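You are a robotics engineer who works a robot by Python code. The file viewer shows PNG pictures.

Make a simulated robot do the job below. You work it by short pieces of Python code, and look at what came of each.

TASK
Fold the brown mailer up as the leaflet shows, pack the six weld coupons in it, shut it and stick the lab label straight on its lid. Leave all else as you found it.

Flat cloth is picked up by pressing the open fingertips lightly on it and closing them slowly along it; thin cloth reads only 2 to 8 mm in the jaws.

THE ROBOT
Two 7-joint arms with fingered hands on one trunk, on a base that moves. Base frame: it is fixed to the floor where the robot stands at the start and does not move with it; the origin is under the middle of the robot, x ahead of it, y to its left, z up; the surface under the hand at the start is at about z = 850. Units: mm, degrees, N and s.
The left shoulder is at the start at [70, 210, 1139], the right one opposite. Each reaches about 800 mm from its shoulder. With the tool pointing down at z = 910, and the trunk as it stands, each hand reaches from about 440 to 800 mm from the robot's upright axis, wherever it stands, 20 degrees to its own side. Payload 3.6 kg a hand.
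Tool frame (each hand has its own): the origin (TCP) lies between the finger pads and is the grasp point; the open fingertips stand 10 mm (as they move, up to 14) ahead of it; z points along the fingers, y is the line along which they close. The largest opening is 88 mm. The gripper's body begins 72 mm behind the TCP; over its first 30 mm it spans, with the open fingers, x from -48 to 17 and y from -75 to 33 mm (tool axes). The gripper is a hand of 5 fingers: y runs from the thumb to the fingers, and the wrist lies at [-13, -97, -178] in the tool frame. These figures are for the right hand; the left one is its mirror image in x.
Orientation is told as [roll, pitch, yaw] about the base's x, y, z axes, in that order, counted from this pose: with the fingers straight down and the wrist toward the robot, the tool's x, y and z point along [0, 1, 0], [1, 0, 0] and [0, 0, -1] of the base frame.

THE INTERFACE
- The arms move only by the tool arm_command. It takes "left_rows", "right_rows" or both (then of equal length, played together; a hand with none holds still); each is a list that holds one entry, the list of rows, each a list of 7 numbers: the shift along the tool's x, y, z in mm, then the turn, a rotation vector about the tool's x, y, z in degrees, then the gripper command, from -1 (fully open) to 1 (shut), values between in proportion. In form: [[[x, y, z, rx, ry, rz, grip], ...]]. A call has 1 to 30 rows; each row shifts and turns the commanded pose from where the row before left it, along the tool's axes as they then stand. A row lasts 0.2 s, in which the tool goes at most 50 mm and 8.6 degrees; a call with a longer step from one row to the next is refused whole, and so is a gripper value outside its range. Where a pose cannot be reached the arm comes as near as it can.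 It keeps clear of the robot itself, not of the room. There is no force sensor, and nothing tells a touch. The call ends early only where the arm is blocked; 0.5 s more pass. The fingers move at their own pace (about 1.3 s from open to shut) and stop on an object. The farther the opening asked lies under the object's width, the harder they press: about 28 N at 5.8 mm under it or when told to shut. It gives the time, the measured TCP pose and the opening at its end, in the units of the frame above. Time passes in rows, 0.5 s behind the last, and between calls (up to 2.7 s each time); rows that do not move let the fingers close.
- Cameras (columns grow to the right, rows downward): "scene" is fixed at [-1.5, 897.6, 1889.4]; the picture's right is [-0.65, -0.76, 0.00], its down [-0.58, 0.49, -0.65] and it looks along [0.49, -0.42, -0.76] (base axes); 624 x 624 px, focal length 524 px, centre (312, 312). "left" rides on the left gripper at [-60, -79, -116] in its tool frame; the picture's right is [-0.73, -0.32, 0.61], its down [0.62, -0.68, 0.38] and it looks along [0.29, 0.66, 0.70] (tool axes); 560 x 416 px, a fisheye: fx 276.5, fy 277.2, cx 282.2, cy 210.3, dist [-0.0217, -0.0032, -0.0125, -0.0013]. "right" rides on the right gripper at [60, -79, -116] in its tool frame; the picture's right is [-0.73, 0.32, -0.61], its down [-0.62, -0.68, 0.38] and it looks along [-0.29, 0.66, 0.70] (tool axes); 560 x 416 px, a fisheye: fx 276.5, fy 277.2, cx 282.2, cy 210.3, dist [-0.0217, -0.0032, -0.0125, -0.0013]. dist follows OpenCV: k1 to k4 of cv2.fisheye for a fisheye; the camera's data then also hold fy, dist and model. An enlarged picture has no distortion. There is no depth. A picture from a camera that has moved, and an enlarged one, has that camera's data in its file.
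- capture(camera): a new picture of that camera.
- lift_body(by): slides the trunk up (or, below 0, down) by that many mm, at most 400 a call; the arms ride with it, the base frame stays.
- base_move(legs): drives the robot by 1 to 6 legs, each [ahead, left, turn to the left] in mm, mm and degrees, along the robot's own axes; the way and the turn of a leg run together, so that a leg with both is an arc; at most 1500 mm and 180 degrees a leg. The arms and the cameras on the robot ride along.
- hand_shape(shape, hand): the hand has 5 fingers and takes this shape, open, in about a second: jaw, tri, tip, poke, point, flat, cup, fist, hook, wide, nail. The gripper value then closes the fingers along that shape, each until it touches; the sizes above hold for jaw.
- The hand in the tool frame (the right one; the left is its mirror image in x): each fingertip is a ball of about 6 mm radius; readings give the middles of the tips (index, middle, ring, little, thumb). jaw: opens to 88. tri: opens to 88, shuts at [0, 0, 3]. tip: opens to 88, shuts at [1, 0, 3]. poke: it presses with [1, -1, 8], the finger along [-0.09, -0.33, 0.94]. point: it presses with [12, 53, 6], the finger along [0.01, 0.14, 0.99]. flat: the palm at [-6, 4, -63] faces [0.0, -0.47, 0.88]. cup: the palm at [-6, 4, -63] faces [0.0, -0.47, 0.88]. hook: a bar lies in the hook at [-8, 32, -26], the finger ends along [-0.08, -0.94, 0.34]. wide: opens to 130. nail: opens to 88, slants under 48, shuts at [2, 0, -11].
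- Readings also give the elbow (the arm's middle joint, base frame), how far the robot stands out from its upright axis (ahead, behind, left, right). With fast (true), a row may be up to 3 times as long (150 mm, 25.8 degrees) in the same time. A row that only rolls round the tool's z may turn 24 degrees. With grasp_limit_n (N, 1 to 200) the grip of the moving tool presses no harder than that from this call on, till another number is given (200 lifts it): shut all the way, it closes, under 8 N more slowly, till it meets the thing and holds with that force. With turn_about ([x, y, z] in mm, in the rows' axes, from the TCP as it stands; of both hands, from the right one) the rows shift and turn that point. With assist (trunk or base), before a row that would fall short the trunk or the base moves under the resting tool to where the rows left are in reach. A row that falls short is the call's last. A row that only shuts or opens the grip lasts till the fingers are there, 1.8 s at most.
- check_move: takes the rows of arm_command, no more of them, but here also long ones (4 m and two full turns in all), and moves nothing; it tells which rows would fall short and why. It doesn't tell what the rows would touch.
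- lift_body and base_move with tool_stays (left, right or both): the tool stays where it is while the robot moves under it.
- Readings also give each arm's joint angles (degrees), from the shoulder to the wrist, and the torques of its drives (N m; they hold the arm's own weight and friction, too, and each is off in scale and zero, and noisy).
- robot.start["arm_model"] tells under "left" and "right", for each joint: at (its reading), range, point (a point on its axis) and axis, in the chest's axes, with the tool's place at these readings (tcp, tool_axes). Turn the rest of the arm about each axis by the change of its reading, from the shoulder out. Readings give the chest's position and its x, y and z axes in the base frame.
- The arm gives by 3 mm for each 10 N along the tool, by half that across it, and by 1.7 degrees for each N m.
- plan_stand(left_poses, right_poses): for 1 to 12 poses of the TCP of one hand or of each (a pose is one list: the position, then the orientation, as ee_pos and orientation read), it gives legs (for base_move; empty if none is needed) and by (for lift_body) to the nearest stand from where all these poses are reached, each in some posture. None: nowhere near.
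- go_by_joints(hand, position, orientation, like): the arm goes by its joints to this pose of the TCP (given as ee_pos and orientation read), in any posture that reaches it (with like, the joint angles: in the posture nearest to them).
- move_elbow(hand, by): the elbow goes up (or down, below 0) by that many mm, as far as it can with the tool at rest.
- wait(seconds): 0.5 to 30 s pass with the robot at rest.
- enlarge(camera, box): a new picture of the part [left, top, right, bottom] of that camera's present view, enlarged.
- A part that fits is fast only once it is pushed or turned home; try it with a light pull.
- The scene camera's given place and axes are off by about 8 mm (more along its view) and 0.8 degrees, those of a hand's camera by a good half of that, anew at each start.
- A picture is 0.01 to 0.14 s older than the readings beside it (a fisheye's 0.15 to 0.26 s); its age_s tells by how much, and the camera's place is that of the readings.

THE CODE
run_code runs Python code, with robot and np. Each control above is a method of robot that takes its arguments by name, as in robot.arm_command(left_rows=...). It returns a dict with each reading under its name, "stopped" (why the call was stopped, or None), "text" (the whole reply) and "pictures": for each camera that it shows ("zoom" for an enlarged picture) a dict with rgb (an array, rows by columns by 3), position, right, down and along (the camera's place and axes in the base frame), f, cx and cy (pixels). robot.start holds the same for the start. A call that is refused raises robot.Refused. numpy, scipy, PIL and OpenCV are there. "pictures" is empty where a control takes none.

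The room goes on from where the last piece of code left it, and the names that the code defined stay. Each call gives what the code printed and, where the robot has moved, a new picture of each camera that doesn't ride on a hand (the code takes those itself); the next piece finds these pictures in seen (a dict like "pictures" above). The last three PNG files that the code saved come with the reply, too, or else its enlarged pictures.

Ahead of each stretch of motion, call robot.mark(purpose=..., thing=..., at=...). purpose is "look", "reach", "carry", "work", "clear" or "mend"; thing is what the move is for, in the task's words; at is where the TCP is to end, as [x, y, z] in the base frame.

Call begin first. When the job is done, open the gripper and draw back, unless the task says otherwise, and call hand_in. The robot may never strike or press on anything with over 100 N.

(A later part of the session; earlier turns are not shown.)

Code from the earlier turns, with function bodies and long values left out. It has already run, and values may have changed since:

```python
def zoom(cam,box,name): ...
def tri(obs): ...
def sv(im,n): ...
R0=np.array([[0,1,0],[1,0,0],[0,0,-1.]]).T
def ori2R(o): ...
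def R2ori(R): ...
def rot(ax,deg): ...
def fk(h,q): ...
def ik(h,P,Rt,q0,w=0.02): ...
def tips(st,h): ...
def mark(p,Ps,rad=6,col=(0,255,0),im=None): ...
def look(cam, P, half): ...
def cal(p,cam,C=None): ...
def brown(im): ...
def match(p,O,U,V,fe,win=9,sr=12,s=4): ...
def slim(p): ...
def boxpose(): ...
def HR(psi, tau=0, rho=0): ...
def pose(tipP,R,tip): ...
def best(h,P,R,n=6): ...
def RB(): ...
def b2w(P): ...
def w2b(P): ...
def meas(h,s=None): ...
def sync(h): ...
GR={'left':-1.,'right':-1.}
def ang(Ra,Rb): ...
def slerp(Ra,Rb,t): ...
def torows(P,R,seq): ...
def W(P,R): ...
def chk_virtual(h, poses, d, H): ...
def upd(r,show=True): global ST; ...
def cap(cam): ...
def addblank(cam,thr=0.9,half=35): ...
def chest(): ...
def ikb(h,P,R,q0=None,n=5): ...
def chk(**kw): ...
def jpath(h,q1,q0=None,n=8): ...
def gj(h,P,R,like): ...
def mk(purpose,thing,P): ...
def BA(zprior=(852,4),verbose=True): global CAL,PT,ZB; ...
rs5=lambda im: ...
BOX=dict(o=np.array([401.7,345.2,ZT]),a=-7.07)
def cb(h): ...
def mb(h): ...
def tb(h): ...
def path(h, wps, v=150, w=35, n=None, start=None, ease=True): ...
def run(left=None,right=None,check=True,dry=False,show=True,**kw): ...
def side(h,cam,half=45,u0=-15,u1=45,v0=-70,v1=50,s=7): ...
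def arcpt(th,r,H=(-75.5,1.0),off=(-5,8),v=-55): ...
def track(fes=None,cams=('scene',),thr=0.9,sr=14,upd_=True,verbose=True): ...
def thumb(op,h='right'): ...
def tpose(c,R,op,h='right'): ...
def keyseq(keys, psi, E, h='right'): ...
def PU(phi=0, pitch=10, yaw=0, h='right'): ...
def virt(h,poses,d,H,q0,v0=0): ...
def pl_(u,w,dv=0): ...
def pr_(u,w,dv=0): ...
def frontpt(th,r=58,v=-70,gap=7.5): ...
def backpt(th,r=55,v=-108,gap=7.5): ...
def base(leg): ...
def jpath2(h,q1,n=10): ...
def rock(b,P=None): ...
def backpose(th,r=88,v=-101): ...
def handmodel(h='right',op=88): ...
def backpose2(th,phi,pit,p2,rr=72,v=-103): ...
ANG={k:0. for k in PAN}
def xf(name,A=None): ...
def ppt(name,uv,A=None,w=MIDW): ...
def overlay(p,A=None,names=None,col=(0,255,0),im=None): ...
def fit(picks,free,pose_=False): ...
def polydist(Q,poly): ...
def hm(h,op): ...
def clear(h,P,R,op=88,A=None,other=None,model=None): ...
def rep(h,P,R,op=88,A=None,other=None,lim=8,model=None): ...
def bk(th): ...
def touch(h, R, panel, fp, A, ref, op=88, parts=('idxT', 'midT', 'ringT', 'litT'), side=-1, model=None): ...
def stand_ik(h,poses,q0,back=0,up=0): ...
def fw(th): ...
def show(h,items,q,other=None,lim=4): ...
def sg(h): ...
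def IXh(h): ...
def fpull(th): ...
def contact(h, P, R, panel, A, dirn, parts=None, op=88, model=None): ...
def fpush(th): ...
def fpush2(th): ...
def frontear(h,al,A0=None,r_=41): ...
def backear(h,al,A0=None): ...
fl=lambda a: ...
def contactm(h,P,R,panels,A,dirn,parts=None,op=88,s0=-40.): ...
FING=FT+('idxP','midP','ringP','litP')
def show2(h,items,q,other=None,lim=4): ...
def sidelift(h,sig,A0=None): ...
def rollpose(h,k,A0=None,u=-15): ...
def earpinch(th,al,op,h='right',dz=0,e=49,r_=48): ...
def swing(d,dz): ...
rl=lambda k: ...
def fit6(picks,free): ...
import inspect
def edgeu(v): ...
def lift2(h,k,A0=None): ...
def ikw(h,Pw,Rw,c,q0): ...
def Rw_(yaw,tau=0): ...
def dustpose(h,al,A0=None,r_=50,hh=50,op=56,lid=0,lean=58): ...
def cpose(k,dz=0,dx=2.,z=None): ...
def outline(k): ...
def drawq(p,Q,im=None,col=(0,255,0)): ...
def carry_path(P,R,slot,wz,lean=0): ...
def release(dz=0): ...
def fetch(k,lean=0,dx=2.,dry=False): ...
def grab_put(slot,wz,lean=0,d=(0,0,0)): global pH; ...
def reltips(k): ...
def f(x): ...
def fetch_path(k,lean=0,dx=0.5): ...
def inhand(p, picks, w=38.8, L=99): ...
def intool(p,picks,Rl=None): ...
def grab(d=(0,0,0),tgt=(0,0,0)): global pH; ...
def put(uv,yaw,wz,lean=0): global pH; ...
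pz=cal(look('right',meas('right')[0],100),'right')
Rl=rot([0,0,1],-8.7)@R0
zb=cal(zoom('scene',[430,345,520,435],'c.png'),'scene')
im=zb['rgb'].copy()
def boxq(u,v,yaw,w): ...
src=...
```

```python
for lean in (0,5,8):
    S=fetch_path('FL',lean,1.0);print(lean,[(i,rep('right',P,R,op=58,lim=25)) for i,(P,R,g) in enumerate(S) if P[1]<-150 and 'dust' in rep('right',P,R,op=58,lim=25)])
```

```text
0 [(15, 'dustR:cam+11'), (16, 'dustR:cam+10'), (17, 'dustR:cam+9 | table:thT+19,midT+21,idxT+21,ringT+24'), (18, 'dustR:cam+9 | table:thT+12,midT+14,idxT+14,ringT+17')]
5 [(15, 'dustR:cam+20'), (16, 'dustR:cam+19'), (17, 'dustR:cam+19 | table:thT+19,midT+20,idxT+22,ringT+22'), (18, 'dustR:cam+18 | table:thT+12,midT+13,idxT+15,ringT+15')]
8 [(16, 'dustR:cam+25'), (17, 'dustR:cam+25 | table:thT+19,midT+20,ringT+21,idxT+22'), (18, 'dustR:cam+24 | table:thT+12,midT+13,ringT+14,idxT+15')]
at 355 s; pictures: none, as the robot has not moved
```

```python
src=inspect.getsource(fetch) 
ok=release(-1.0) and fetch('FL',lean=3,dx=1.0);print(reltips('FL'))
```

```text
left box [ 86.9 271.4 145.2] ori [-58.3   0.1  -8.7] open 54.6 q [ 40.  54. -58.  74. -43.  33. 166.] dev [ 2.   2.1 -1.8] 0.4
right box [ 156.3 -266.8   23.7] ori [ 3.1 -1.4 -9.6] open 57.0 q [  68.   41. -108.   62.   50.  -22.   60.] dev [ 0.9 -1.6  1.2] 0.2
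[[ 429.8 -106.6  871.1]
 [ 427.6 -121.5  872. ]
 [ 382.6 -130.6  918. ]
 [ 380.3 -140.4  923.2]
 [ 359.4 -101.9  870.9]]
[[ 34.8   6.4   0.6]
 [ 35.1  -8.7   1.5]
 [-35.4  -0.9   0.4]]
at 361 s; pictures: scene, b.png, a.png
```

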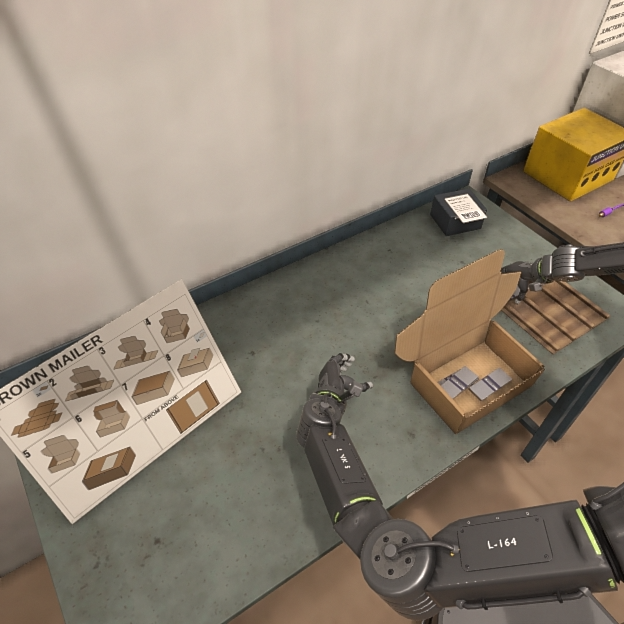

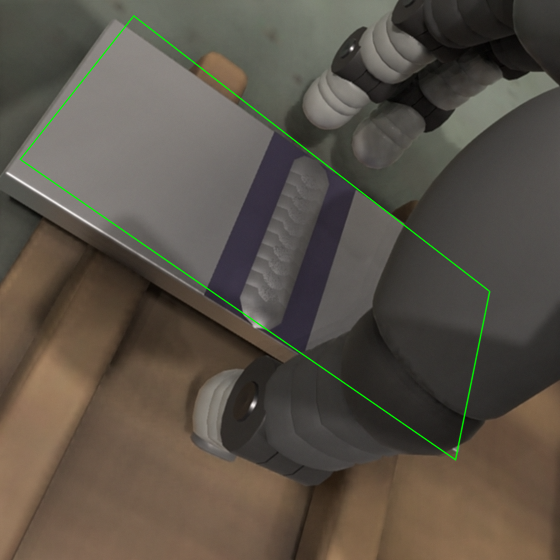

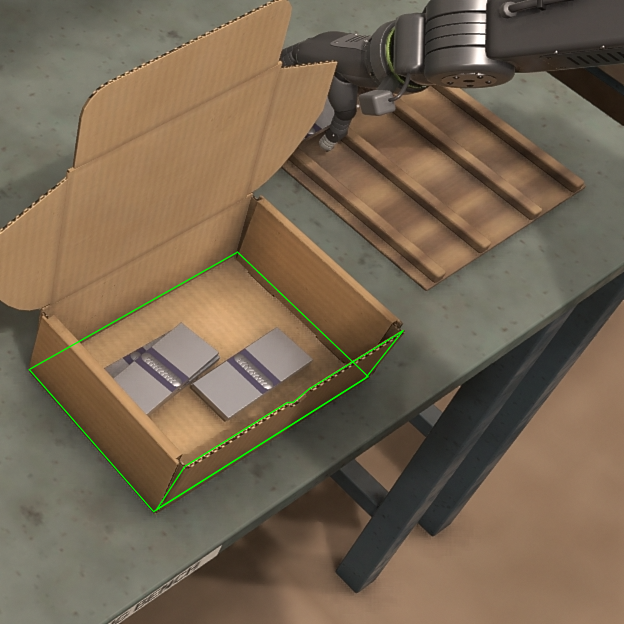

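```python
pz=cal(look('right',meas('right')[0],100),'right');sv(np.hstack([pz['rgb'],drawq(pz,outline('FL'))]),'b.png')
```

```text
at 361 s; pictures: b.png
```

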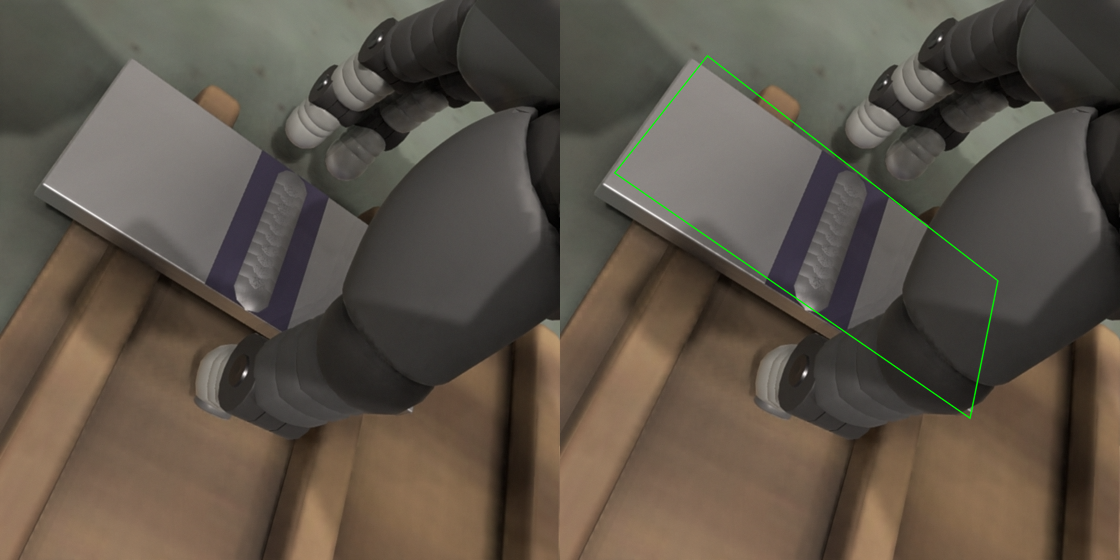

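```python
Rl=rot([0,0,1],-9.6)@R0
pk=[((1,50),(134,60)),((-1,50),(43,184)),((1,10.2),(263,152)),((-1,10.2),(205,282)),((-1,-10.2),(287,330)),((1,-10.2),(327,196))]
print(intool(pz,pk,Rl));print(intool(pz,pk+[((-1,-50),(411,411))],Rl))
```

```text
(array([ 2.4, -0.3,  3. , -2.8]), array([-0.7, -2.1,  1.7,  0.1,  1.8, -0.7,  3.1,  3. , -4.9,  0.7, -1.4,
       -1.6]))
(array([ 2.4, -0.3,  3. , -2.8]), array([-0.6, -2.1,  1.6,  0. ,  1.9, -0.6,  3. ,  3.1, -4.9,  0.9, -1.3,
       -1.4,  0. , -0.4]))
at 361 s; pictures: none, as the robot has not moved
```

```python
ok=grab((-0.3,1.5,-3.2),(-26,-36,19))
```

```text
grip 32.8 [[6.4, 21.5, 3.9], [-7.0, 21.4, 3.3], [-21.0, -5.5, -51.5], [-30.3, -7.1, -57.0], [0.2, -26.2, 2.9]]
left box [ 86.8 271.3 145.3] ori [-58.1   0.   -8.9] open 54.6 q [ 40.  54. -58.  74. -43.  33. 166.] dev [ 1.9  2.1 -1.7] 0.5
right box [ 154.7 -264.4   56.1] ori [ 3.2 -1.5 -9.7] open 33.1 q [  72.   44. -109.   69.   50.  -26.   62.] dev [-0.4 -0.7  0.8] 0.2
[[6.4, 21.5, 3.9], [-7.9, 22.4, 3.5], [-21.4, -4.7, -55.5], [-31.0, -5.5, -59.5], [0.3, -26.2, 2.1]]
at 365 s; pictures: scene, b.png
```

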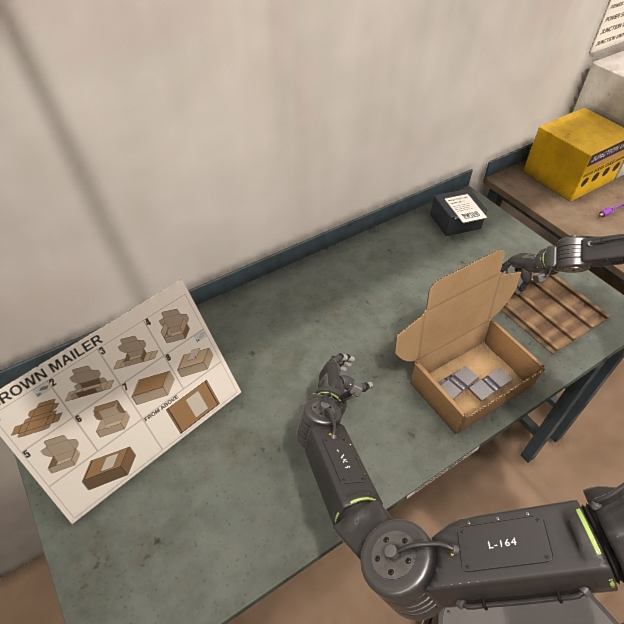

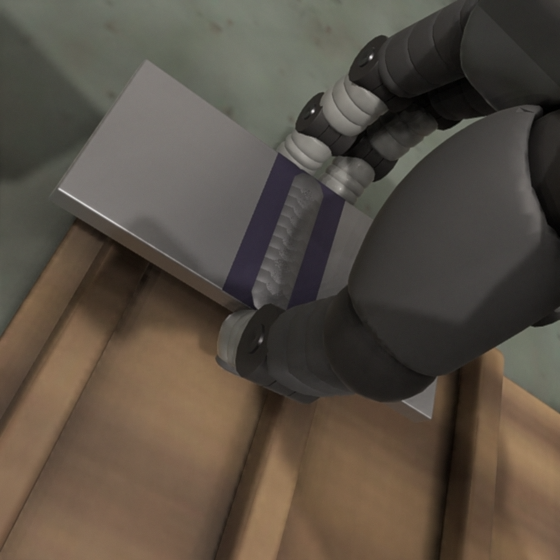

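```python
ok=put((-25,-38),1,17.3,lean=3)
```

```text
left box [ 86.1 271.2 146.6] ori [-58.2   0.   -8.7] open 54.6 q [ 40.  54. -58.  74. -43.  33. 166.] dev [ 1.1  2.  -0.4] 0.4
right box [-25.2 -37.   19.7] ori [ 3.2 -1.4 -7.4] open 32.8 q [  57.   33. -105.  104.   11.  -67.  101.] dev [-0.2  1.   2.4] 0.2
at 368 s; pictures: scene, b.png
```

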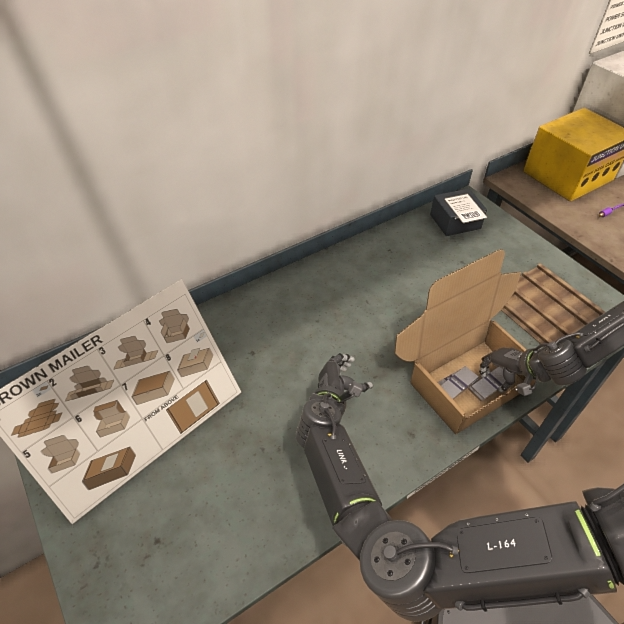

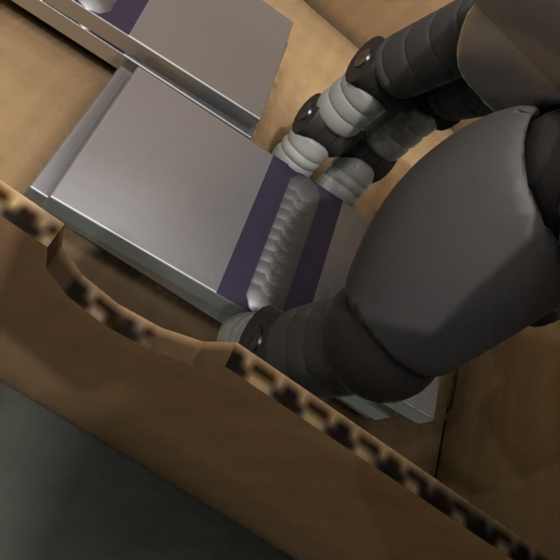

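```python
DT=np.array([ # alpha, lid lean, r, h, psi, op
 (0,0,57,62,12,60),(10,11,57,61,12,62),(25,20,55,59,14,68),(40,20,52,57,16,76),(60,8,50,55,18,86),(80,0,50,55,18,88),(100,-2,50,55,14,80),(120,-2,50,55,8,58),(132,0,50,55,4,43),(142,0,50,55,2,33)],float)
TH_=('thT',)
def dust2(h,al,A0=None,lean=58,lid=None):
    S='R' if h=='right' else 'L';s=sg(h);A=dict(A0 or ANG)
    th,r_,hh,psi,op=[np.interp(al,DT[:,0],DT[:,i]) for i in range(1,6)]
    A['lid']=th if lid is None else lid;A['dust'+S]=al
    R=HR(s*psi,0,s*lean);Rp,t=xf('dust'+S,A);nm,C,r=hm(h,op);P=ppt('dust'+S,(155+hh,-s*(106.5+r_)),A)[0]-R@C[nm.index('thT')]
    P,R=contactm(h,P,R,['dust'+S],A,Rp[:,2],TH_,op,s0=-18)
    return A,(P,R,1-op/44)
print(HR(-12,0,-58)[:,2],HR(12,0,58)[:,2])
als=(0,10,25,40,60,80,100,120,132,142)
show2('left',[(al,)+dust2('left',al) for al in als],[40,54,-58,74,-43,33,166],lim=10)
show2('right',[(al,)+dust2('right',al) for al in als],[14,39,-20,88,91,-40,12],lim=10)
```

```text
[-0.17631911 -0.82951621 -0.52991926] [-0.17631911  0.82951621 -0.52991926]
0 [134. 157. 141.] [  72.   34. -109.   55.    6.   35.  138.] (np.float64(0.0), 34) dustL:thT+0,thM+6
10 [113. 158. 141.] [  73.   38. -110.   63.    8.   31.  135.] (np.float64(0.0), 37) dustL:thT+0,thM+9
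25 [ 94. 152. 133.] [  72.   40. -110.   67.    7.   31.  134.] (np.float64(0.0), 37) dustL:thT+0
40 [ 87. 141. 128.] [  71.   39. -109.   67.    6.   31.  134.] (np.float64(0.0), 38) dustL:thT+0
60 [ 90. 125. 133.] [  72.   36. -110.   65.    5.   32.  135.] (np.float64(0.0), 37) dustL:thT+0
80 [ 89. 110. 139.] [  73.   35. -112.   68.    7.   30.  134.] (np.float64(0.0), 35) dustL:thT+0
100 [ 85.  97. 140.] [  74.   37. -113.   74.   14.   22.  129.] (np.float64(0.0), 34) dustL:thT+0,thM+8
120 [ 78.  86. 140.] [  72.   39. -110.   82.   28.   11.  116.] (np.float64(0.0), 37) lid:idxP+10 | dustL:thT+0,thM+7,idxP+10
132 [ 73.  80. 139.] [  67.   41. -103.   86.   45.    4.   96.] (np.float64(0.0), 44) lid:idxT+3,idxP+3,midT+5,ringT+7 | dustL:thT+0,idxP+4,idxT+7,thM+8
142 [ 74.  74. 138.] [ 40.  37. -62.  88.  78. -19.  41.] (np.float64(0.0), 56) lid:idxT-1,midT+0,idxP+1,ringT+2 | dustL:thT+0,idxP+1,litT+4,thM+8
0 [ 134. -157.  141.] [ 40.  34. -34.  54. 111. -56. -13.] (np.float64(0.0), 25) dustR:thT+0,thM+6
10 [ 114. -158.  141.] [ 35.  36. -32.  63. 109. -54.  -9.] (np.float64(0.0), 27) dustR:thT+0,thM+9
25 [  94. -152.  133.] [ 32.  38. -32.  67. 110. -54. -10.] (np.float64(0.0), 27) dustR:thT+0
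40 [  86. -141.  128.] [ 32.  37. -33.  67. 111. -54. -11.] (np.float64(0.0), 27) dustR:thT+0
60 [  89. -125.  133.] [ 34.  36. -36.  66. 111. -54. -11.] (np.float64(0.0), 27) dustR:thT+0
80 [  89. -110.  139.] [ 34.  36. -36.  69. 109. -53.  -8.] (np.float64(0.0), 28) dustR:thT+0
100 [ 85. -97. 140.] [ 30.  35. -33.  75. 102. -48.   0.] (np.float64(0.0), 33) dustR:thT+0,thM+8
120 [ 78. -86. 140.] [ 24.  35. -31.  84.  92. -42.  11.] (np.float64(0.0), 39) lid:idxP+10 | dustR:thT+0,thM+7
132 [ 73. -80. 139.] [ 21.  36. -31.  88.  85. -37.  19.] (np.float64(0.0), 44) lid:idxT+3,idxP+3,midT+5,ringT+7 | dustR:thT+0,idxP+4,idxT+7,thM+8
142 [ 74. -74. 138.] [ 21.  36. -32.  90.  81. -34.  24.] (np.float64(0.0), 47) lid:idxT-1,midT+1,idxP+2,ringT+2 | dustR:thT+0,idxP+2,litT+4,thM+8
at 368 s; pictures: none, as the robot has not moved
```

```python
DT[:,4]=[4,4,4,4,2,0,-2,-4,-5,-6]
def stoppose(A0=None,hh=114,psi=-22,tau=60,op=70,v=6):
    A=dict(A0 or ANG);R=HR(psi,tau);Rp,t=xf('lid',A);nm,C,r=hm('left',op)
    P=ppt('lid',(155+hh,v),A)[0]-R@C[nm.index('ringT')]
    P,R=contactm('left',P,R,['lid'],A,-Rp[:,2],FING,op,s0=-30)
    return A,(P,R,1-op/44)
TT=np.array([ # phi, lid, r, tau, psi, op
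 (0,0,62,25,14,30),(15,0,62,26,14,30),(35,0,60,28,15,30),(55,0,57,30,16,30),(70,2,54,32,16,30),(85,10,51,34,17,30),(94,25,48,38,18,30),(98,42,45,44,20,30),(102,56,43,50,20,30),(103,64,41,52,20,30),(100,71,40,54,20,30)],float)
def tuckpose(k,A0=None,v=0):
    A=dict(A0 or ANG);ph,th,r_,tau,psi,op=[np.interp(k,np.arange(len(TT)),TT[:,i]) for i in range(6)]
    A.update(tuck=ph,lid=th);R=HR(psi,tau);Rp,t=xf('tuck',A);nm,C,r=hm('right',op)
    P=ppt('tuck',(303+r_,v+7),A)[0]-R@C[0]
    P,R=contactm('right',P,R,['tuck'],A,Rp[:,2],('idxT','midT','idxP','midP'),op,s0=-25)
    return A,(P,R,1-op/44)
A1=dict(ANG,dustL=96,dustR=96)
a,SP=stoppose(A1);show2('left',[('stop',a,SP)],[20,40,-45,103,0,-40,63],lim=15)
it=[(k,)+tuckpose(k,A1) for k in range(len(TT))]
show2('right',it[:5],[60,40,-90,110,30,-60,70],other=('left',SP[0],SP[1],70),lim=15)
show2('right',it[5:],[60,40,-90,110,30,-60,70],lim=12)
for k,A,_ in it: print(k,ppt('tuck',(377,0),A)[0].round(),rep('left',SP[0],SP[1],op=70,A=A,lim=12) if k<6 else '')
```

```text
stop [ 58.  -8. 158.] [ 19.  17. -58.  93. -79. -33. 103.] (np.float64(0.0), 40) lid:ringT+0,midT+3,litT+8,idxT+9
0 [ 95.  -3. 281.] [  90.   35. -103.  114.   20.  -64.   90.] (np.float64(0.0), 17) tuck:idxT+0,litT+7,midT+7,ringT+9
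1 [ 76.  -3. 283.] [  92.   36. -106.  118.   18.  -67.   94.] (np.float64(0.0), 14) tuck:idxT+0,midT+4,ringT+7,litT+7
2 [ 56.  -3. 275.] [  88.   37. -105.  123.   12.  -70.   95.] (np.float64(0.0), 11) tuck:idxT+0,midT+3,ringT+7,litT+11
3 [ 41.  -3. 261.] [ 71.  40. -91. 125.   4. -72.  85.] (np.float64(0.1), 9) tuck:idxT+0,midT+3,ringT+6,litT+13
4 [ 28.  -3. 247.] [ 30.  30. -51. 127.  -7. -70.  51.] (np.float64(0.1), 11) tuck:idxT+0,midT+2,ringT+5,thT+13 | other:thT+7
5 [  3.  -3. 225.] [ 26.  33. -56. 129. -14. -67.  57.] (np.float64(0.1), 14) tuck:idxT+0,midT+0,ringT+3,thT+7
6 [-30.  -3. 197.] [  2.  24. -42. 131. -25. -53.  43.] (np.float64(0.0), 13) tuck:midT+0,ringT+1,idxT+2,thT+3
7 [-59.  -3. 161.] [ -7.  28. -44. 127. -45. -39.  59.] (np.float64(0.0), 17) tuck:ringT+0,midT+0,idxT+4,thT+5
8 [-75.  -3. 125.] [ -8.  31. -49. 119. -73. -37.  87.] (np.float64(0.0), 25) tuck:ringT-1,midT+0,idxT+4,litT+6
9 [-80.  -3. 106.] [ -7.  31. -53. 114. -84. -38.  98.] (np.float64(0.0), 30) front:thT+2 | tuck:ringT-2,midT+0,litT+4,idxT+5
10 [-85.  -3.  88.] [ -5.  32. -57. 109. -92. -42. 107.] (np.float64(0.0), 35) front:thT+3 | tuck:ringT-2,midT+0,litT+4,idxT+5
0 [103.   0. 300.] lid:ringT+0,midT+3,litT+8,idxT+9
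1 [ 84.   0. 299.] lid:ringT+0,midT+3,litT+8,idxT+9
2 [ 59.   0. 291.] lid:ringT+0,midT+3,litT+8,idxT+9
3 [ 40.   0. 274.] lid:ringT+0,midT+3,litT+8,idxT+9
4 [ 23.   0. 256.] lid:ringT-4,midT-1,litT+4,idxT+5
5 [ -3.   0. 226.] lid:litT-7,ringT-6,midT-6,idxT-4 | tuck:palm+0,midP+1,midT+1,idxP+2
6 [-35.   0. 188.] 
7 [-58.   0. 145.] 
8 [-65.   0. 106.] 
9 [-66.   0.  85.] 
10 [-69.   0.  67.]
at 368 s; pictures: none, as the robot has not moved
```

```python
P,R=cb('right');_,(PR0,RR0,g0)=dust2('right',0);_,(PL0,RL0,_)=dust2('left',0)
wr=[(np.array([-25,-38,70.]),R,1-49/44),(np.array([-18,-70,106.]),slerp(R,RR0,0.15),1-52/44),(np.array([5,-160,125.]),slerp(R,RR0,0.55),g0),(np.array([62,-218,140.]),slerp(R,RR0,0.9),g0),(np.array([128,-208,142.]),RR0,g0),(PR0+[14,-14,0],RR0,g0),(PR0+[7,0,0],RR0,g0)]
wl=[(np.array([128,228,143.]),RL0,g0),(PL0+[14,14,0],RL0,g0),(PL0+[7,0,0],RL0,g0)]
SR=path('right',wr,v=170,w=40);SL=path('left',wl,v=120)
for h,S in (('right',SR),('left',SL)):
    for i,(P_,R_,g) in enumerate(S):
        t=rep(h,P_,R_,op=44*(1-g),lim=10)
        if t: print(h,i,P_.round(),t)
st={h:[dust2(h,al)[1][:2] for al in als] for h in ('left','right')}
print(chk(left=[x[:2] for x in wl]+st['left'])[:400]);print(chk(right=[x[:2] for x in wr]+st['right'])[:400])
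# on to the tuck
Pe,Re=st['left'][-1]
l2=[(Pe+[-4,45,0],Re),(Pe+[-25,100,6],Re),(np.array([-35,150,165.]),slerp(Re,SP[1],0.35)),(np.array([-45,70,168.]),slerp(Re,SP[1],0.75)),(SP[0]+[-45,18,4],SP[1]),(SP[0],SP[1])]
print(chk(left=[x[:2] for x in wl]+st['left'][::2]+l2)[:500])
Pe,Re=st['right'][-1];T0=it[0][2]
r2=[(Pe+[-4,-45,0],Re),(Pe+[0,-95,25],Re),(np.array([95,-150,265.]),slerp(Re,T0[1],0.4)),(np.array([105,-70,322.]),slerp(Re,T0[1],0.8)),(T0[0]+[8,-10,32],T0[1]),(T0[0],T0[1])]
print(chk(right=[x[:2] for x in wr[1::2]]+st['right'][::3]+r2+[x[2][:2] for x in it[1:]])[:700])
```

```text
right 14 [ 142. -162.  141.] dustR:thT+7
left 6 [142. 162. 141.] dustL:thT+7
every row is in reach
left fingertips at the last pose, as now bent (base frame): [[396.0, 237.0, 991.0], [396.0, 244.0, 979.0], [397.0, 255.0, 969.0], [397.0, 270.0, 964.0], [328.0, 244.0, 987.0]]
every row is in reach
right fingertips at the last pose, as now bent (base frame): [[360.0, 93.0, 993.0], [359.0, 84.0, 981.0], [320.0, 37.0, 1001.0], [317.0, 28.0, 994.0], [314.0, 100.0, 987.0]]
every row is in reach
left fingertips at the last pose, as now bent (base frame): [[349.0, 149.0, 1036.0], [357.0, 160.0, 1035.0], [361.0, 174.0, 1037.0], [359.0, 189.0, 1042.0], [322.0, 170.0, 977.0]]
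every row is in reach
right fingertips at the last pose, as now bent (base frame): [[206.0, 199.0, 954.0], [209.0, 184.0, 955.0], [151.0, 159.0, 968.0], [149.0, 148.0, 969.0], [180.0, 185.0, 916.0]]
at 368 s; pictures: scene
```

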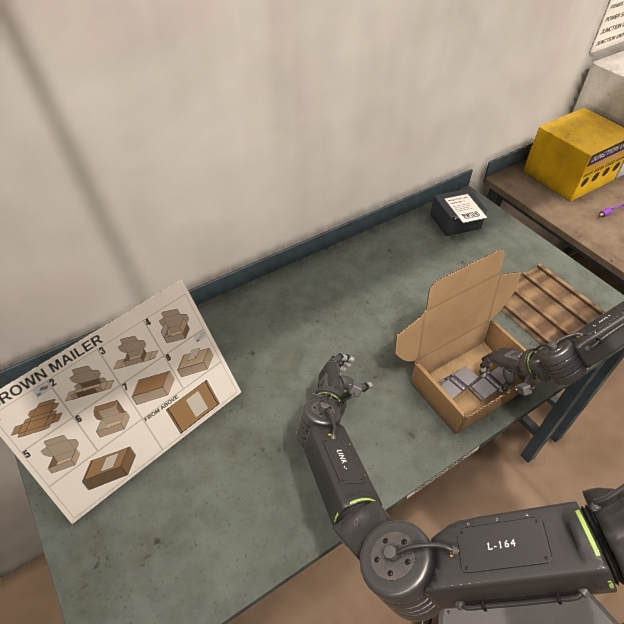

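```python
ok=release(-1.5)
SR=path('right',wr,v=170,w=40);SL=path('left',wl,v=120)
SL=[(*cb('left'),GR['left'])]*(len(SR)-len(SL))+SL
mk('reach','dust flaps of the mailer',SR[-1][0])
ok=ok and run(left=SL,right=SR,grasp_limit_n=200)
zs=cal(zoom('scene',[360,230,590,460],'b.png'),'scene');sv(overlay(zs),'c.png')
print(tb('left').round(1),tb('right').round(1))
sv(np.hstack([overlay(cal(cap('left'),'left'),names=['dustL','lid']),overlay(cal(cap('right'),'right'),names=['dustR','lid'])]),'a.png')
```

```text
left box [141.9 161.4 142. ] ori [-58.    0.  -13.1] open 58.7 q [ 51.  36. -66.  62. -50.  32. 171.] dev [ 0.1 -0.9  1.1] 0.7
right box [ 139.1 -163.5  142.4] ori [58.1 -0.2 -4.4] open 59.0 q [  80.   43. -126.   64.   35.   32.  119.] dev [-2.7 -1.1  1.5] 0.2
[[176.6 153.3 145. ]
 [177.8 161.1 132.2]
 [179.  170.9 122.4]
 [181.7 186.2 116.3]
 [105.7 162.1 140.6]] [[ 174.7 -154.8  147.2]
 [ 175.1 -162.8  135.3]
 [ 136.8 -214.8  149.2]
 [ 136.7 -223.8  143.9]
 [ 101.8 -163.4  141.3]]
at 375 s; pictures: scene, b.png, c.png, a.png
```

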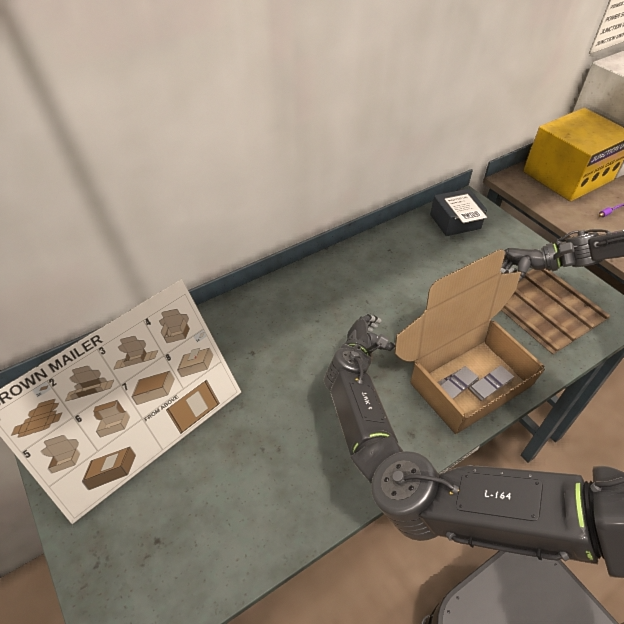

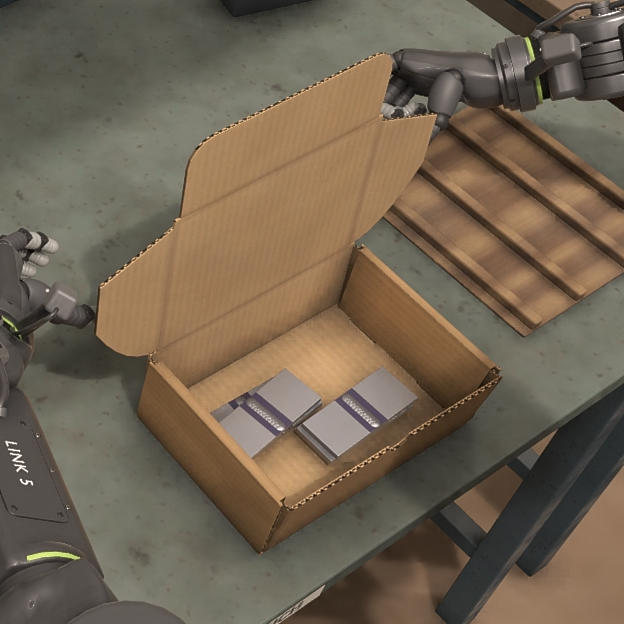

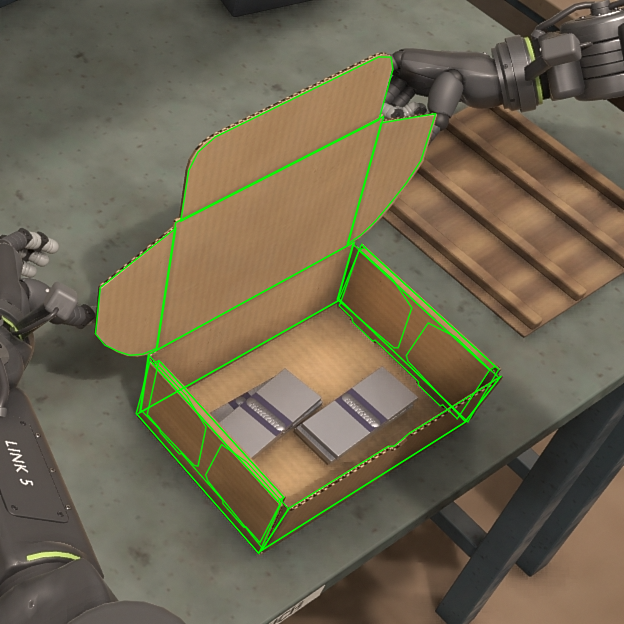

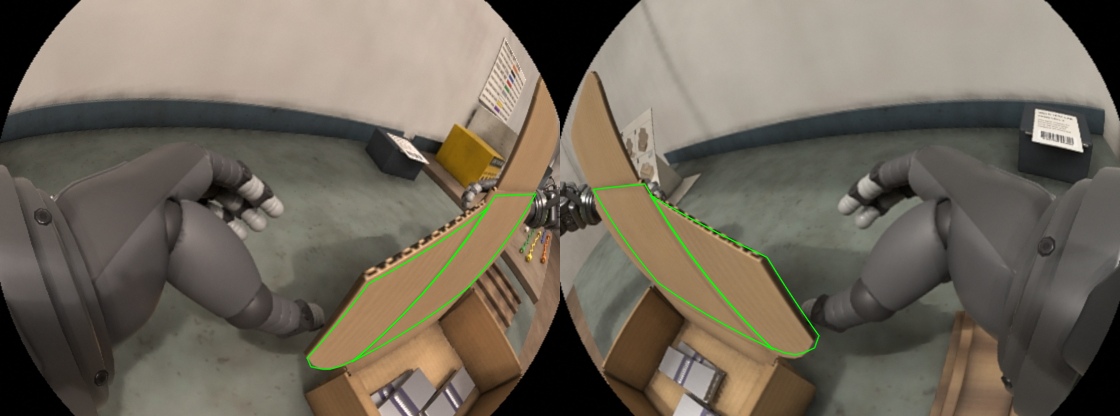

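```python
LBc=np.array([658,-241,925.])
labR=cal(look('right',LBc,50),'right');labL=cal(look('left',LBc,35),'left');labS=cal(look('scene',LBc,40),'scene')
sv(np.hstack([labR['rgb'],labL['rgb']]),'a.png');sv(labS['rgb'],'b.png')
print(chk(left=st['left'])[:300]);print(chk(right=st['right'])[:300])
print(chk(left=st['left']+l2)[:400]);print(chk(right=st['right']+r2+[x[2][:2] for x in it[1:]])[:600])
```

```text
every row is in reach
left fingertips at the last pose, as now bent (base frame): [[397.0, 238.0, 991.0], [398.0, 245.0, 977.0], [399.0, 255.0, 968.0], [401.0, 271.0, 963.0], [326.0, 244.0, 986.0]]
every row is in reach
right fingertips at the last pose, as now bent (base frame): [[374.0, 89.0, 994.0], [373.0, 81.0, 982.0], [319.0, 44.0, 996.0], [316.0, 35.0, 991.0], [303.0, 102.0, 988.0]]
every row is in reach
left fingertips at the last pose, as now bent (base frame): [[349.0, 149.0, 1037.0], [358.0, 161.0, 1037.0], [362.0, 174.0, 1039.0], [361.0, 189.0, 1045.0], [321.0, 171.0, 975.0]]
every row is in reach
right fingertips at the last pose, as now bent (base frame): [[214.0, 200.0, 966.0], [217.0, 186.0, 966.0], [156.0, 160.0, 961.0], [153.0, 150.0, 964.0], [173.0, 185.0, 908.0]]
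at 375 s; pictures: scene, a.png, b.png
```

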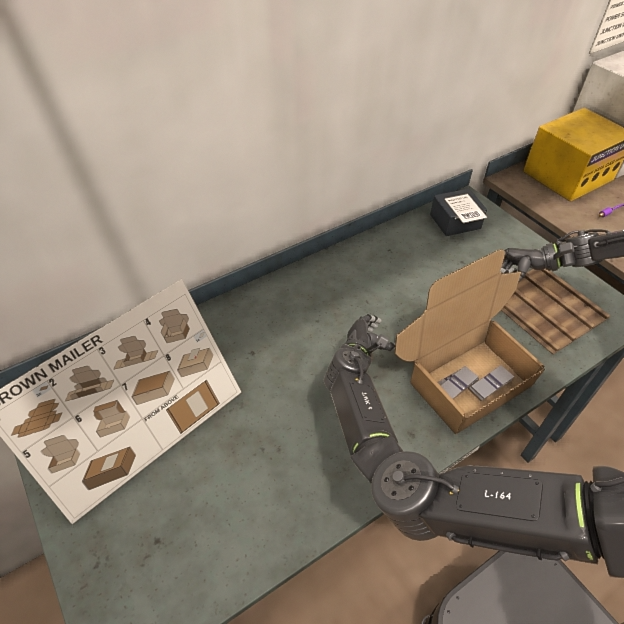

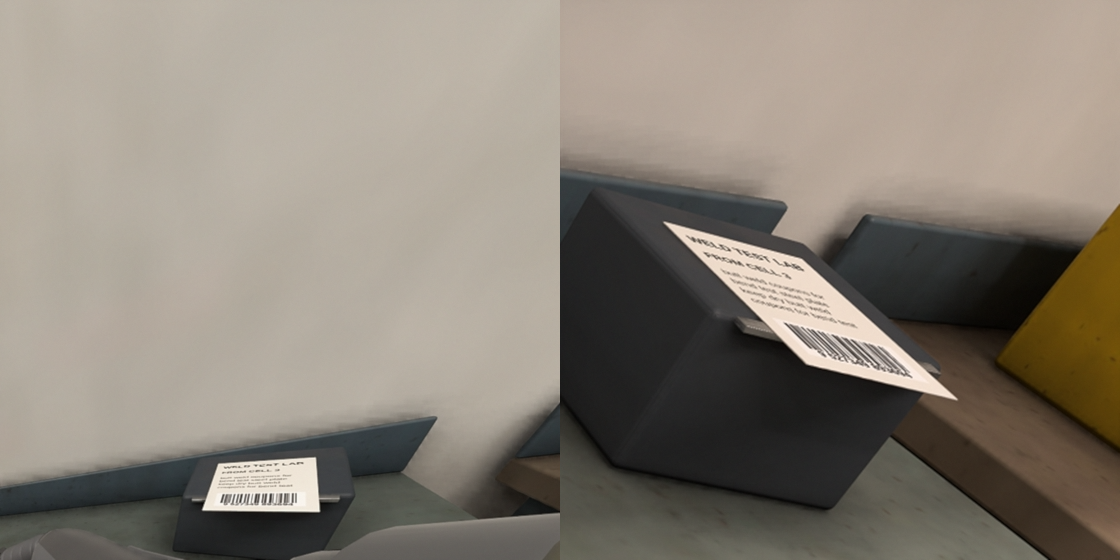

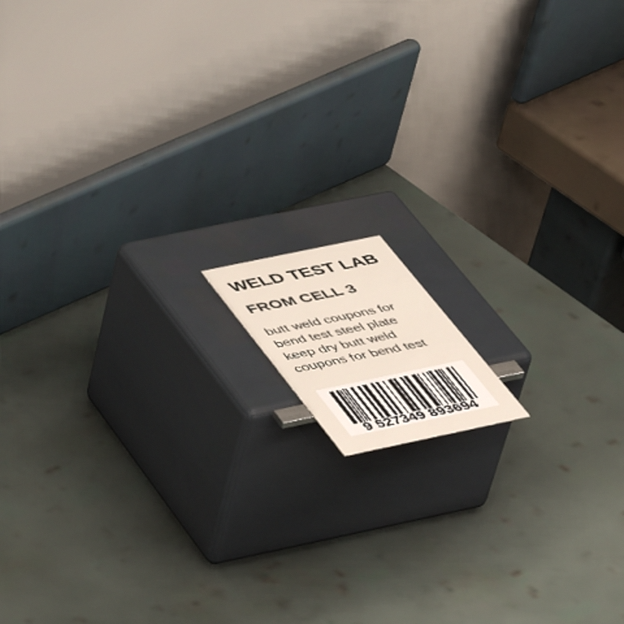

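```python
def both(al_list,v=55,A0=None,off={'left':np.zeros(3),'right':np.zeros(3)}):
    W_={h:[dust2(h,al,A0)[1] for al in al_list] for h in ('left','right')}
    W_={h:[(P+off[h],R,g) for P,R,g in W_[h]] for h in W_}
    L=path('left',W_['left'],v=v);R_=path('right',W_['right'],n=len(L));return L,R_
off={'left':np.array([-1.,0,0]),'right':np.array([2.,0,0])}
L,R_=both((0,10,25,40,50,60),off=off)
mk('work','dust flaps of the mailer',R_[-1][0])
ok=run(left=L,right=R_)
A_=dict(ANG,lid=8,dustL=60,dustR=60)
zs=cal(zoom('scene',[360,230,590,460],'b.png'),'scene');sv(overlay(zs,A_),'c.png')
print(tb('left')[4].round(1),tb('right')[4].round(1))
sv(np.hstack([overlay(cal(cap('left'),'left'),A_,names=['dustL','lid']),overlay(cal(cap('right'),'right'),A_,names=['dustR','lid'])]),'a.png')
```

```text
left box [ 92.7 137.6 131. ] ori [-58.    0.2 -10.9] open 82.1 q [ 55.  45. -84.  80. -35.  13. 167.] dev [ 1.9 -1.2 -1.5] 0.5
right box [  90.9 -139.   133.3] ori [58.   0.1 -6.4] open 77.1 q [  75.   52. -117.   82.   40.   19.  106.] dev [-2.4 -0.1  0.8] 0.1
[ 41.4 139.9 131.1] [  39.8 -140.2  135.4]
at 380 s; pictures: scene, b.png, c.png, a.png
```

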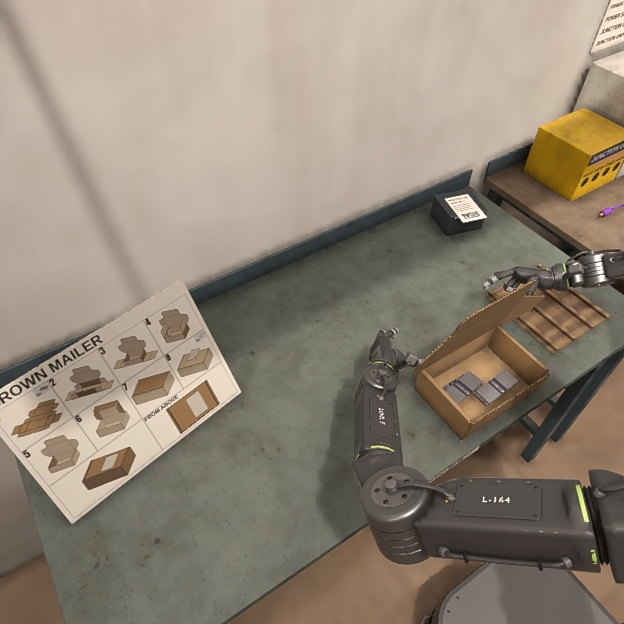

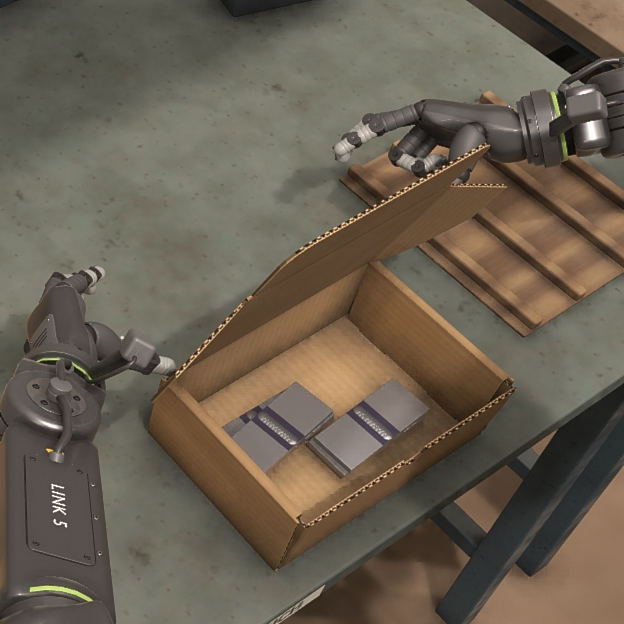

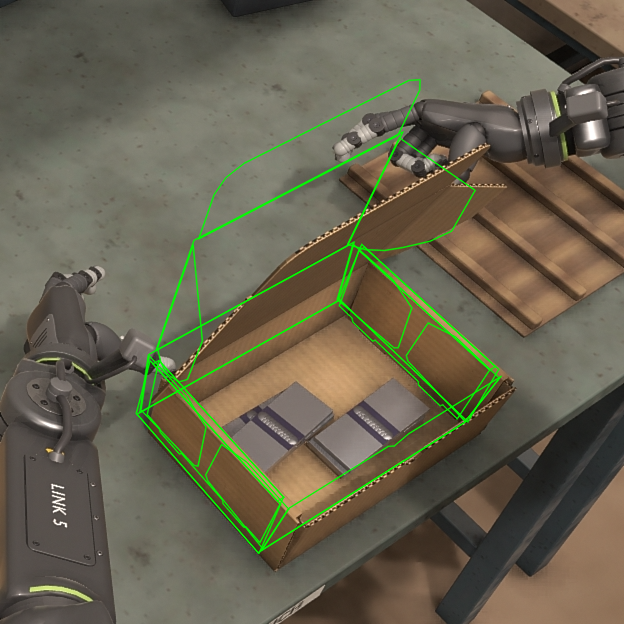

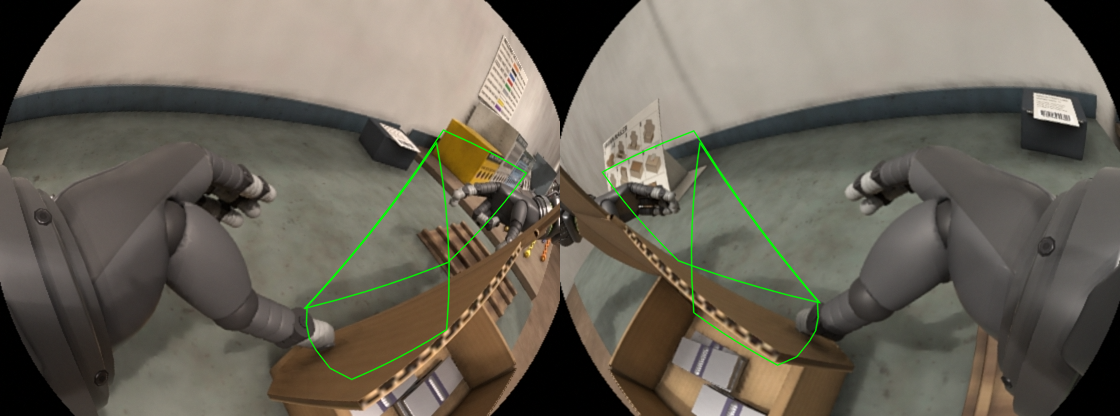

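```python
pl=cal(cap('left'),'left');pr=cal(cap('right'),'right')
ANG.update(lid=30,dustL=25,dustR=25)
picks=[(zs,'front',(-155,-115.5),(516,387)),(zs,'front',(-155,115.5),(303,527)),(zs,'outL',(-78,118.5),(276,570)),(zs,'outL',(78,118.5),(149,429)),(zs,'outR',(-78,-196.5),(509,380)),(zs,'outR',(78,-196.5),(375,263)),(zs,'outL',(-78,196.5),(297,521)),
(zs,'dustR',(274,-176),(507,186)),(zs,'dustR',(298,-106.5),(452,184)),(zs,'dustL',(274,176),(168,381)),(zs,'dustL',(298,106.5),(251,297)),(zs,'tuck',(370,-96),(487,147)),(pl,'dustL',(274,176),(372,412)),(pr,'dustR',(274,-176),(735-560,337))]
fit(picks[:-2],['back','front','lid','tuck','dustL','dustR'],True)
sv(overlay(zs),'c.png');sv(np.hstack([overlay(pl,names=['dustL','lid','outL']),overlay(pr,names=['dustR','lid','outR'])]),'a.png')
print(BOX,tb('left')[4].round(1),tb('right')[4].round(1),[round(edgeu(v)) for v in (120,-120)])
for h in ('left','right'): print(rep(h,*mb(h),op=80,lim=8))
```

```text
{'back': 92.7, 'front': 85.9, 'lid': 12.9, 'tuck': -0.2, 'dustL': 13.2, 'dustR': 14.9} dpose [-16.29   2.98   0.7 ] res [-0.8  1.2  1.2 -1.3 -1.1  0.8 -0.7  0.3  3.8  2.3 -2.1 -5.7  0.2  1.2
  0.5 -0.3 -1.9  2.5  4.5 -4.7 -5.3  4.7  1.6 -1.4]
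{'o': array([261.76183731, 181.72928952, 850.        ]), 'a': np.float64(-7.696719359184449)} [ 59.7 138.6 131.1] [  54.7 -141.4  135.4] [-106, -103]
dustL:thT+3
dustR:thT+1
at 382 s; pictures: c.png, a.png
```

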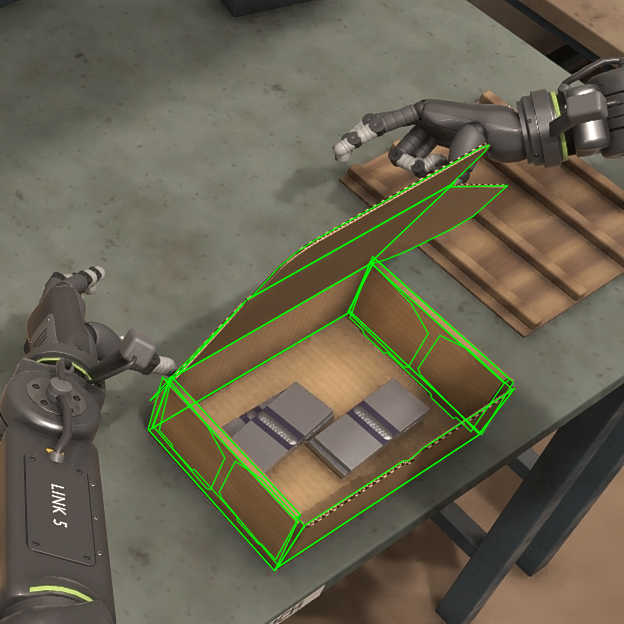

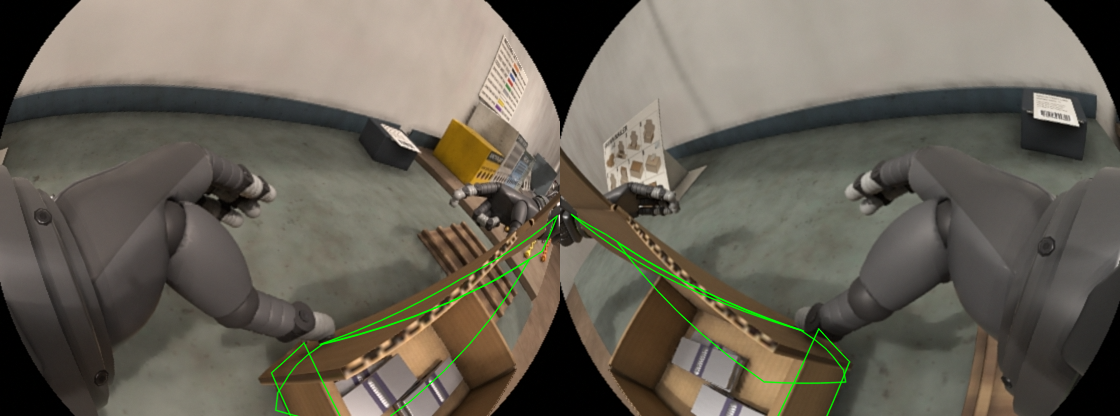

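```python
zl=cal(zoom('left',[240,136,520,416],'a.png'),'left');zr=cal(zoom('right',[30,136,310,416],'b.png'),'right')
sv(np.hstack([zl['rgb'],zr['rgb']]),'a.png')
picks2=picks[:-2]+[(pl,'dustL',(274,176),(350,373)),(pl,'dustL',(298,106.5),(521,233)),(pr,'dustR',(274,-176),(772-560,350)),(pr,'dustR',(298,-106.5),(617-560,207))]
fit(picks2,['back','front','lid','tuck','dustL','dustR'],True)
sv(overlay(zs),'c.png');sv(np.hstack([overlay(zl,names=['dustL','lid','outL','back']),overlay(zr,names=['dustR','lid','outR','back'])]),'b.png')
x=fit6(picks2,['back','front','lid','dustL','dustR'])
```

```text
{'back': 94.3, 'front': 85.9, 'lid': 8.2, 'tuck': 7.7, 'dustL': 11.1, 'dustR': 15.2} dpose [-0.05 -0.12 -0.02] res [ -0.7   1.2   1.2  -1.4  -1.1   0.7  -0.6   0.2   3.9   2.3  -2.   -5.8
   0.3   1.1  -1.4  -4.2  -5.4  -2.2   0.5 -10.6  -8.5  -0.1   1.8  -1.4
   3.5   7.2   1.3   4.8  -1.7   4.6   2.4   9.3]
t [-0.7 -0.6  0.1] rpy [-0.2  0.8 -0.4] {'back': np.float64(95.8), 'front': np.float64(85.7), 'lid': np.float64(6.9), 'dustL': np.float64(9.9), 'dustR': np.float64(13.6)} res [  0.3   0.8   0.6  -2.4  -0.9   0.2   0.    0.4   4.7   1.7  -1.1  -5.5
  -0.5  -0.1  -0.8  -4.8  -4.6  -1.3  -1.1 -11.4  -8.9   0.4   1.8  -0.9
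   2.    6.    0.4   5.4  -1.6   4.5   1.9  10.4]
at 385 s; pictures: a.png, c.png, b.png
```

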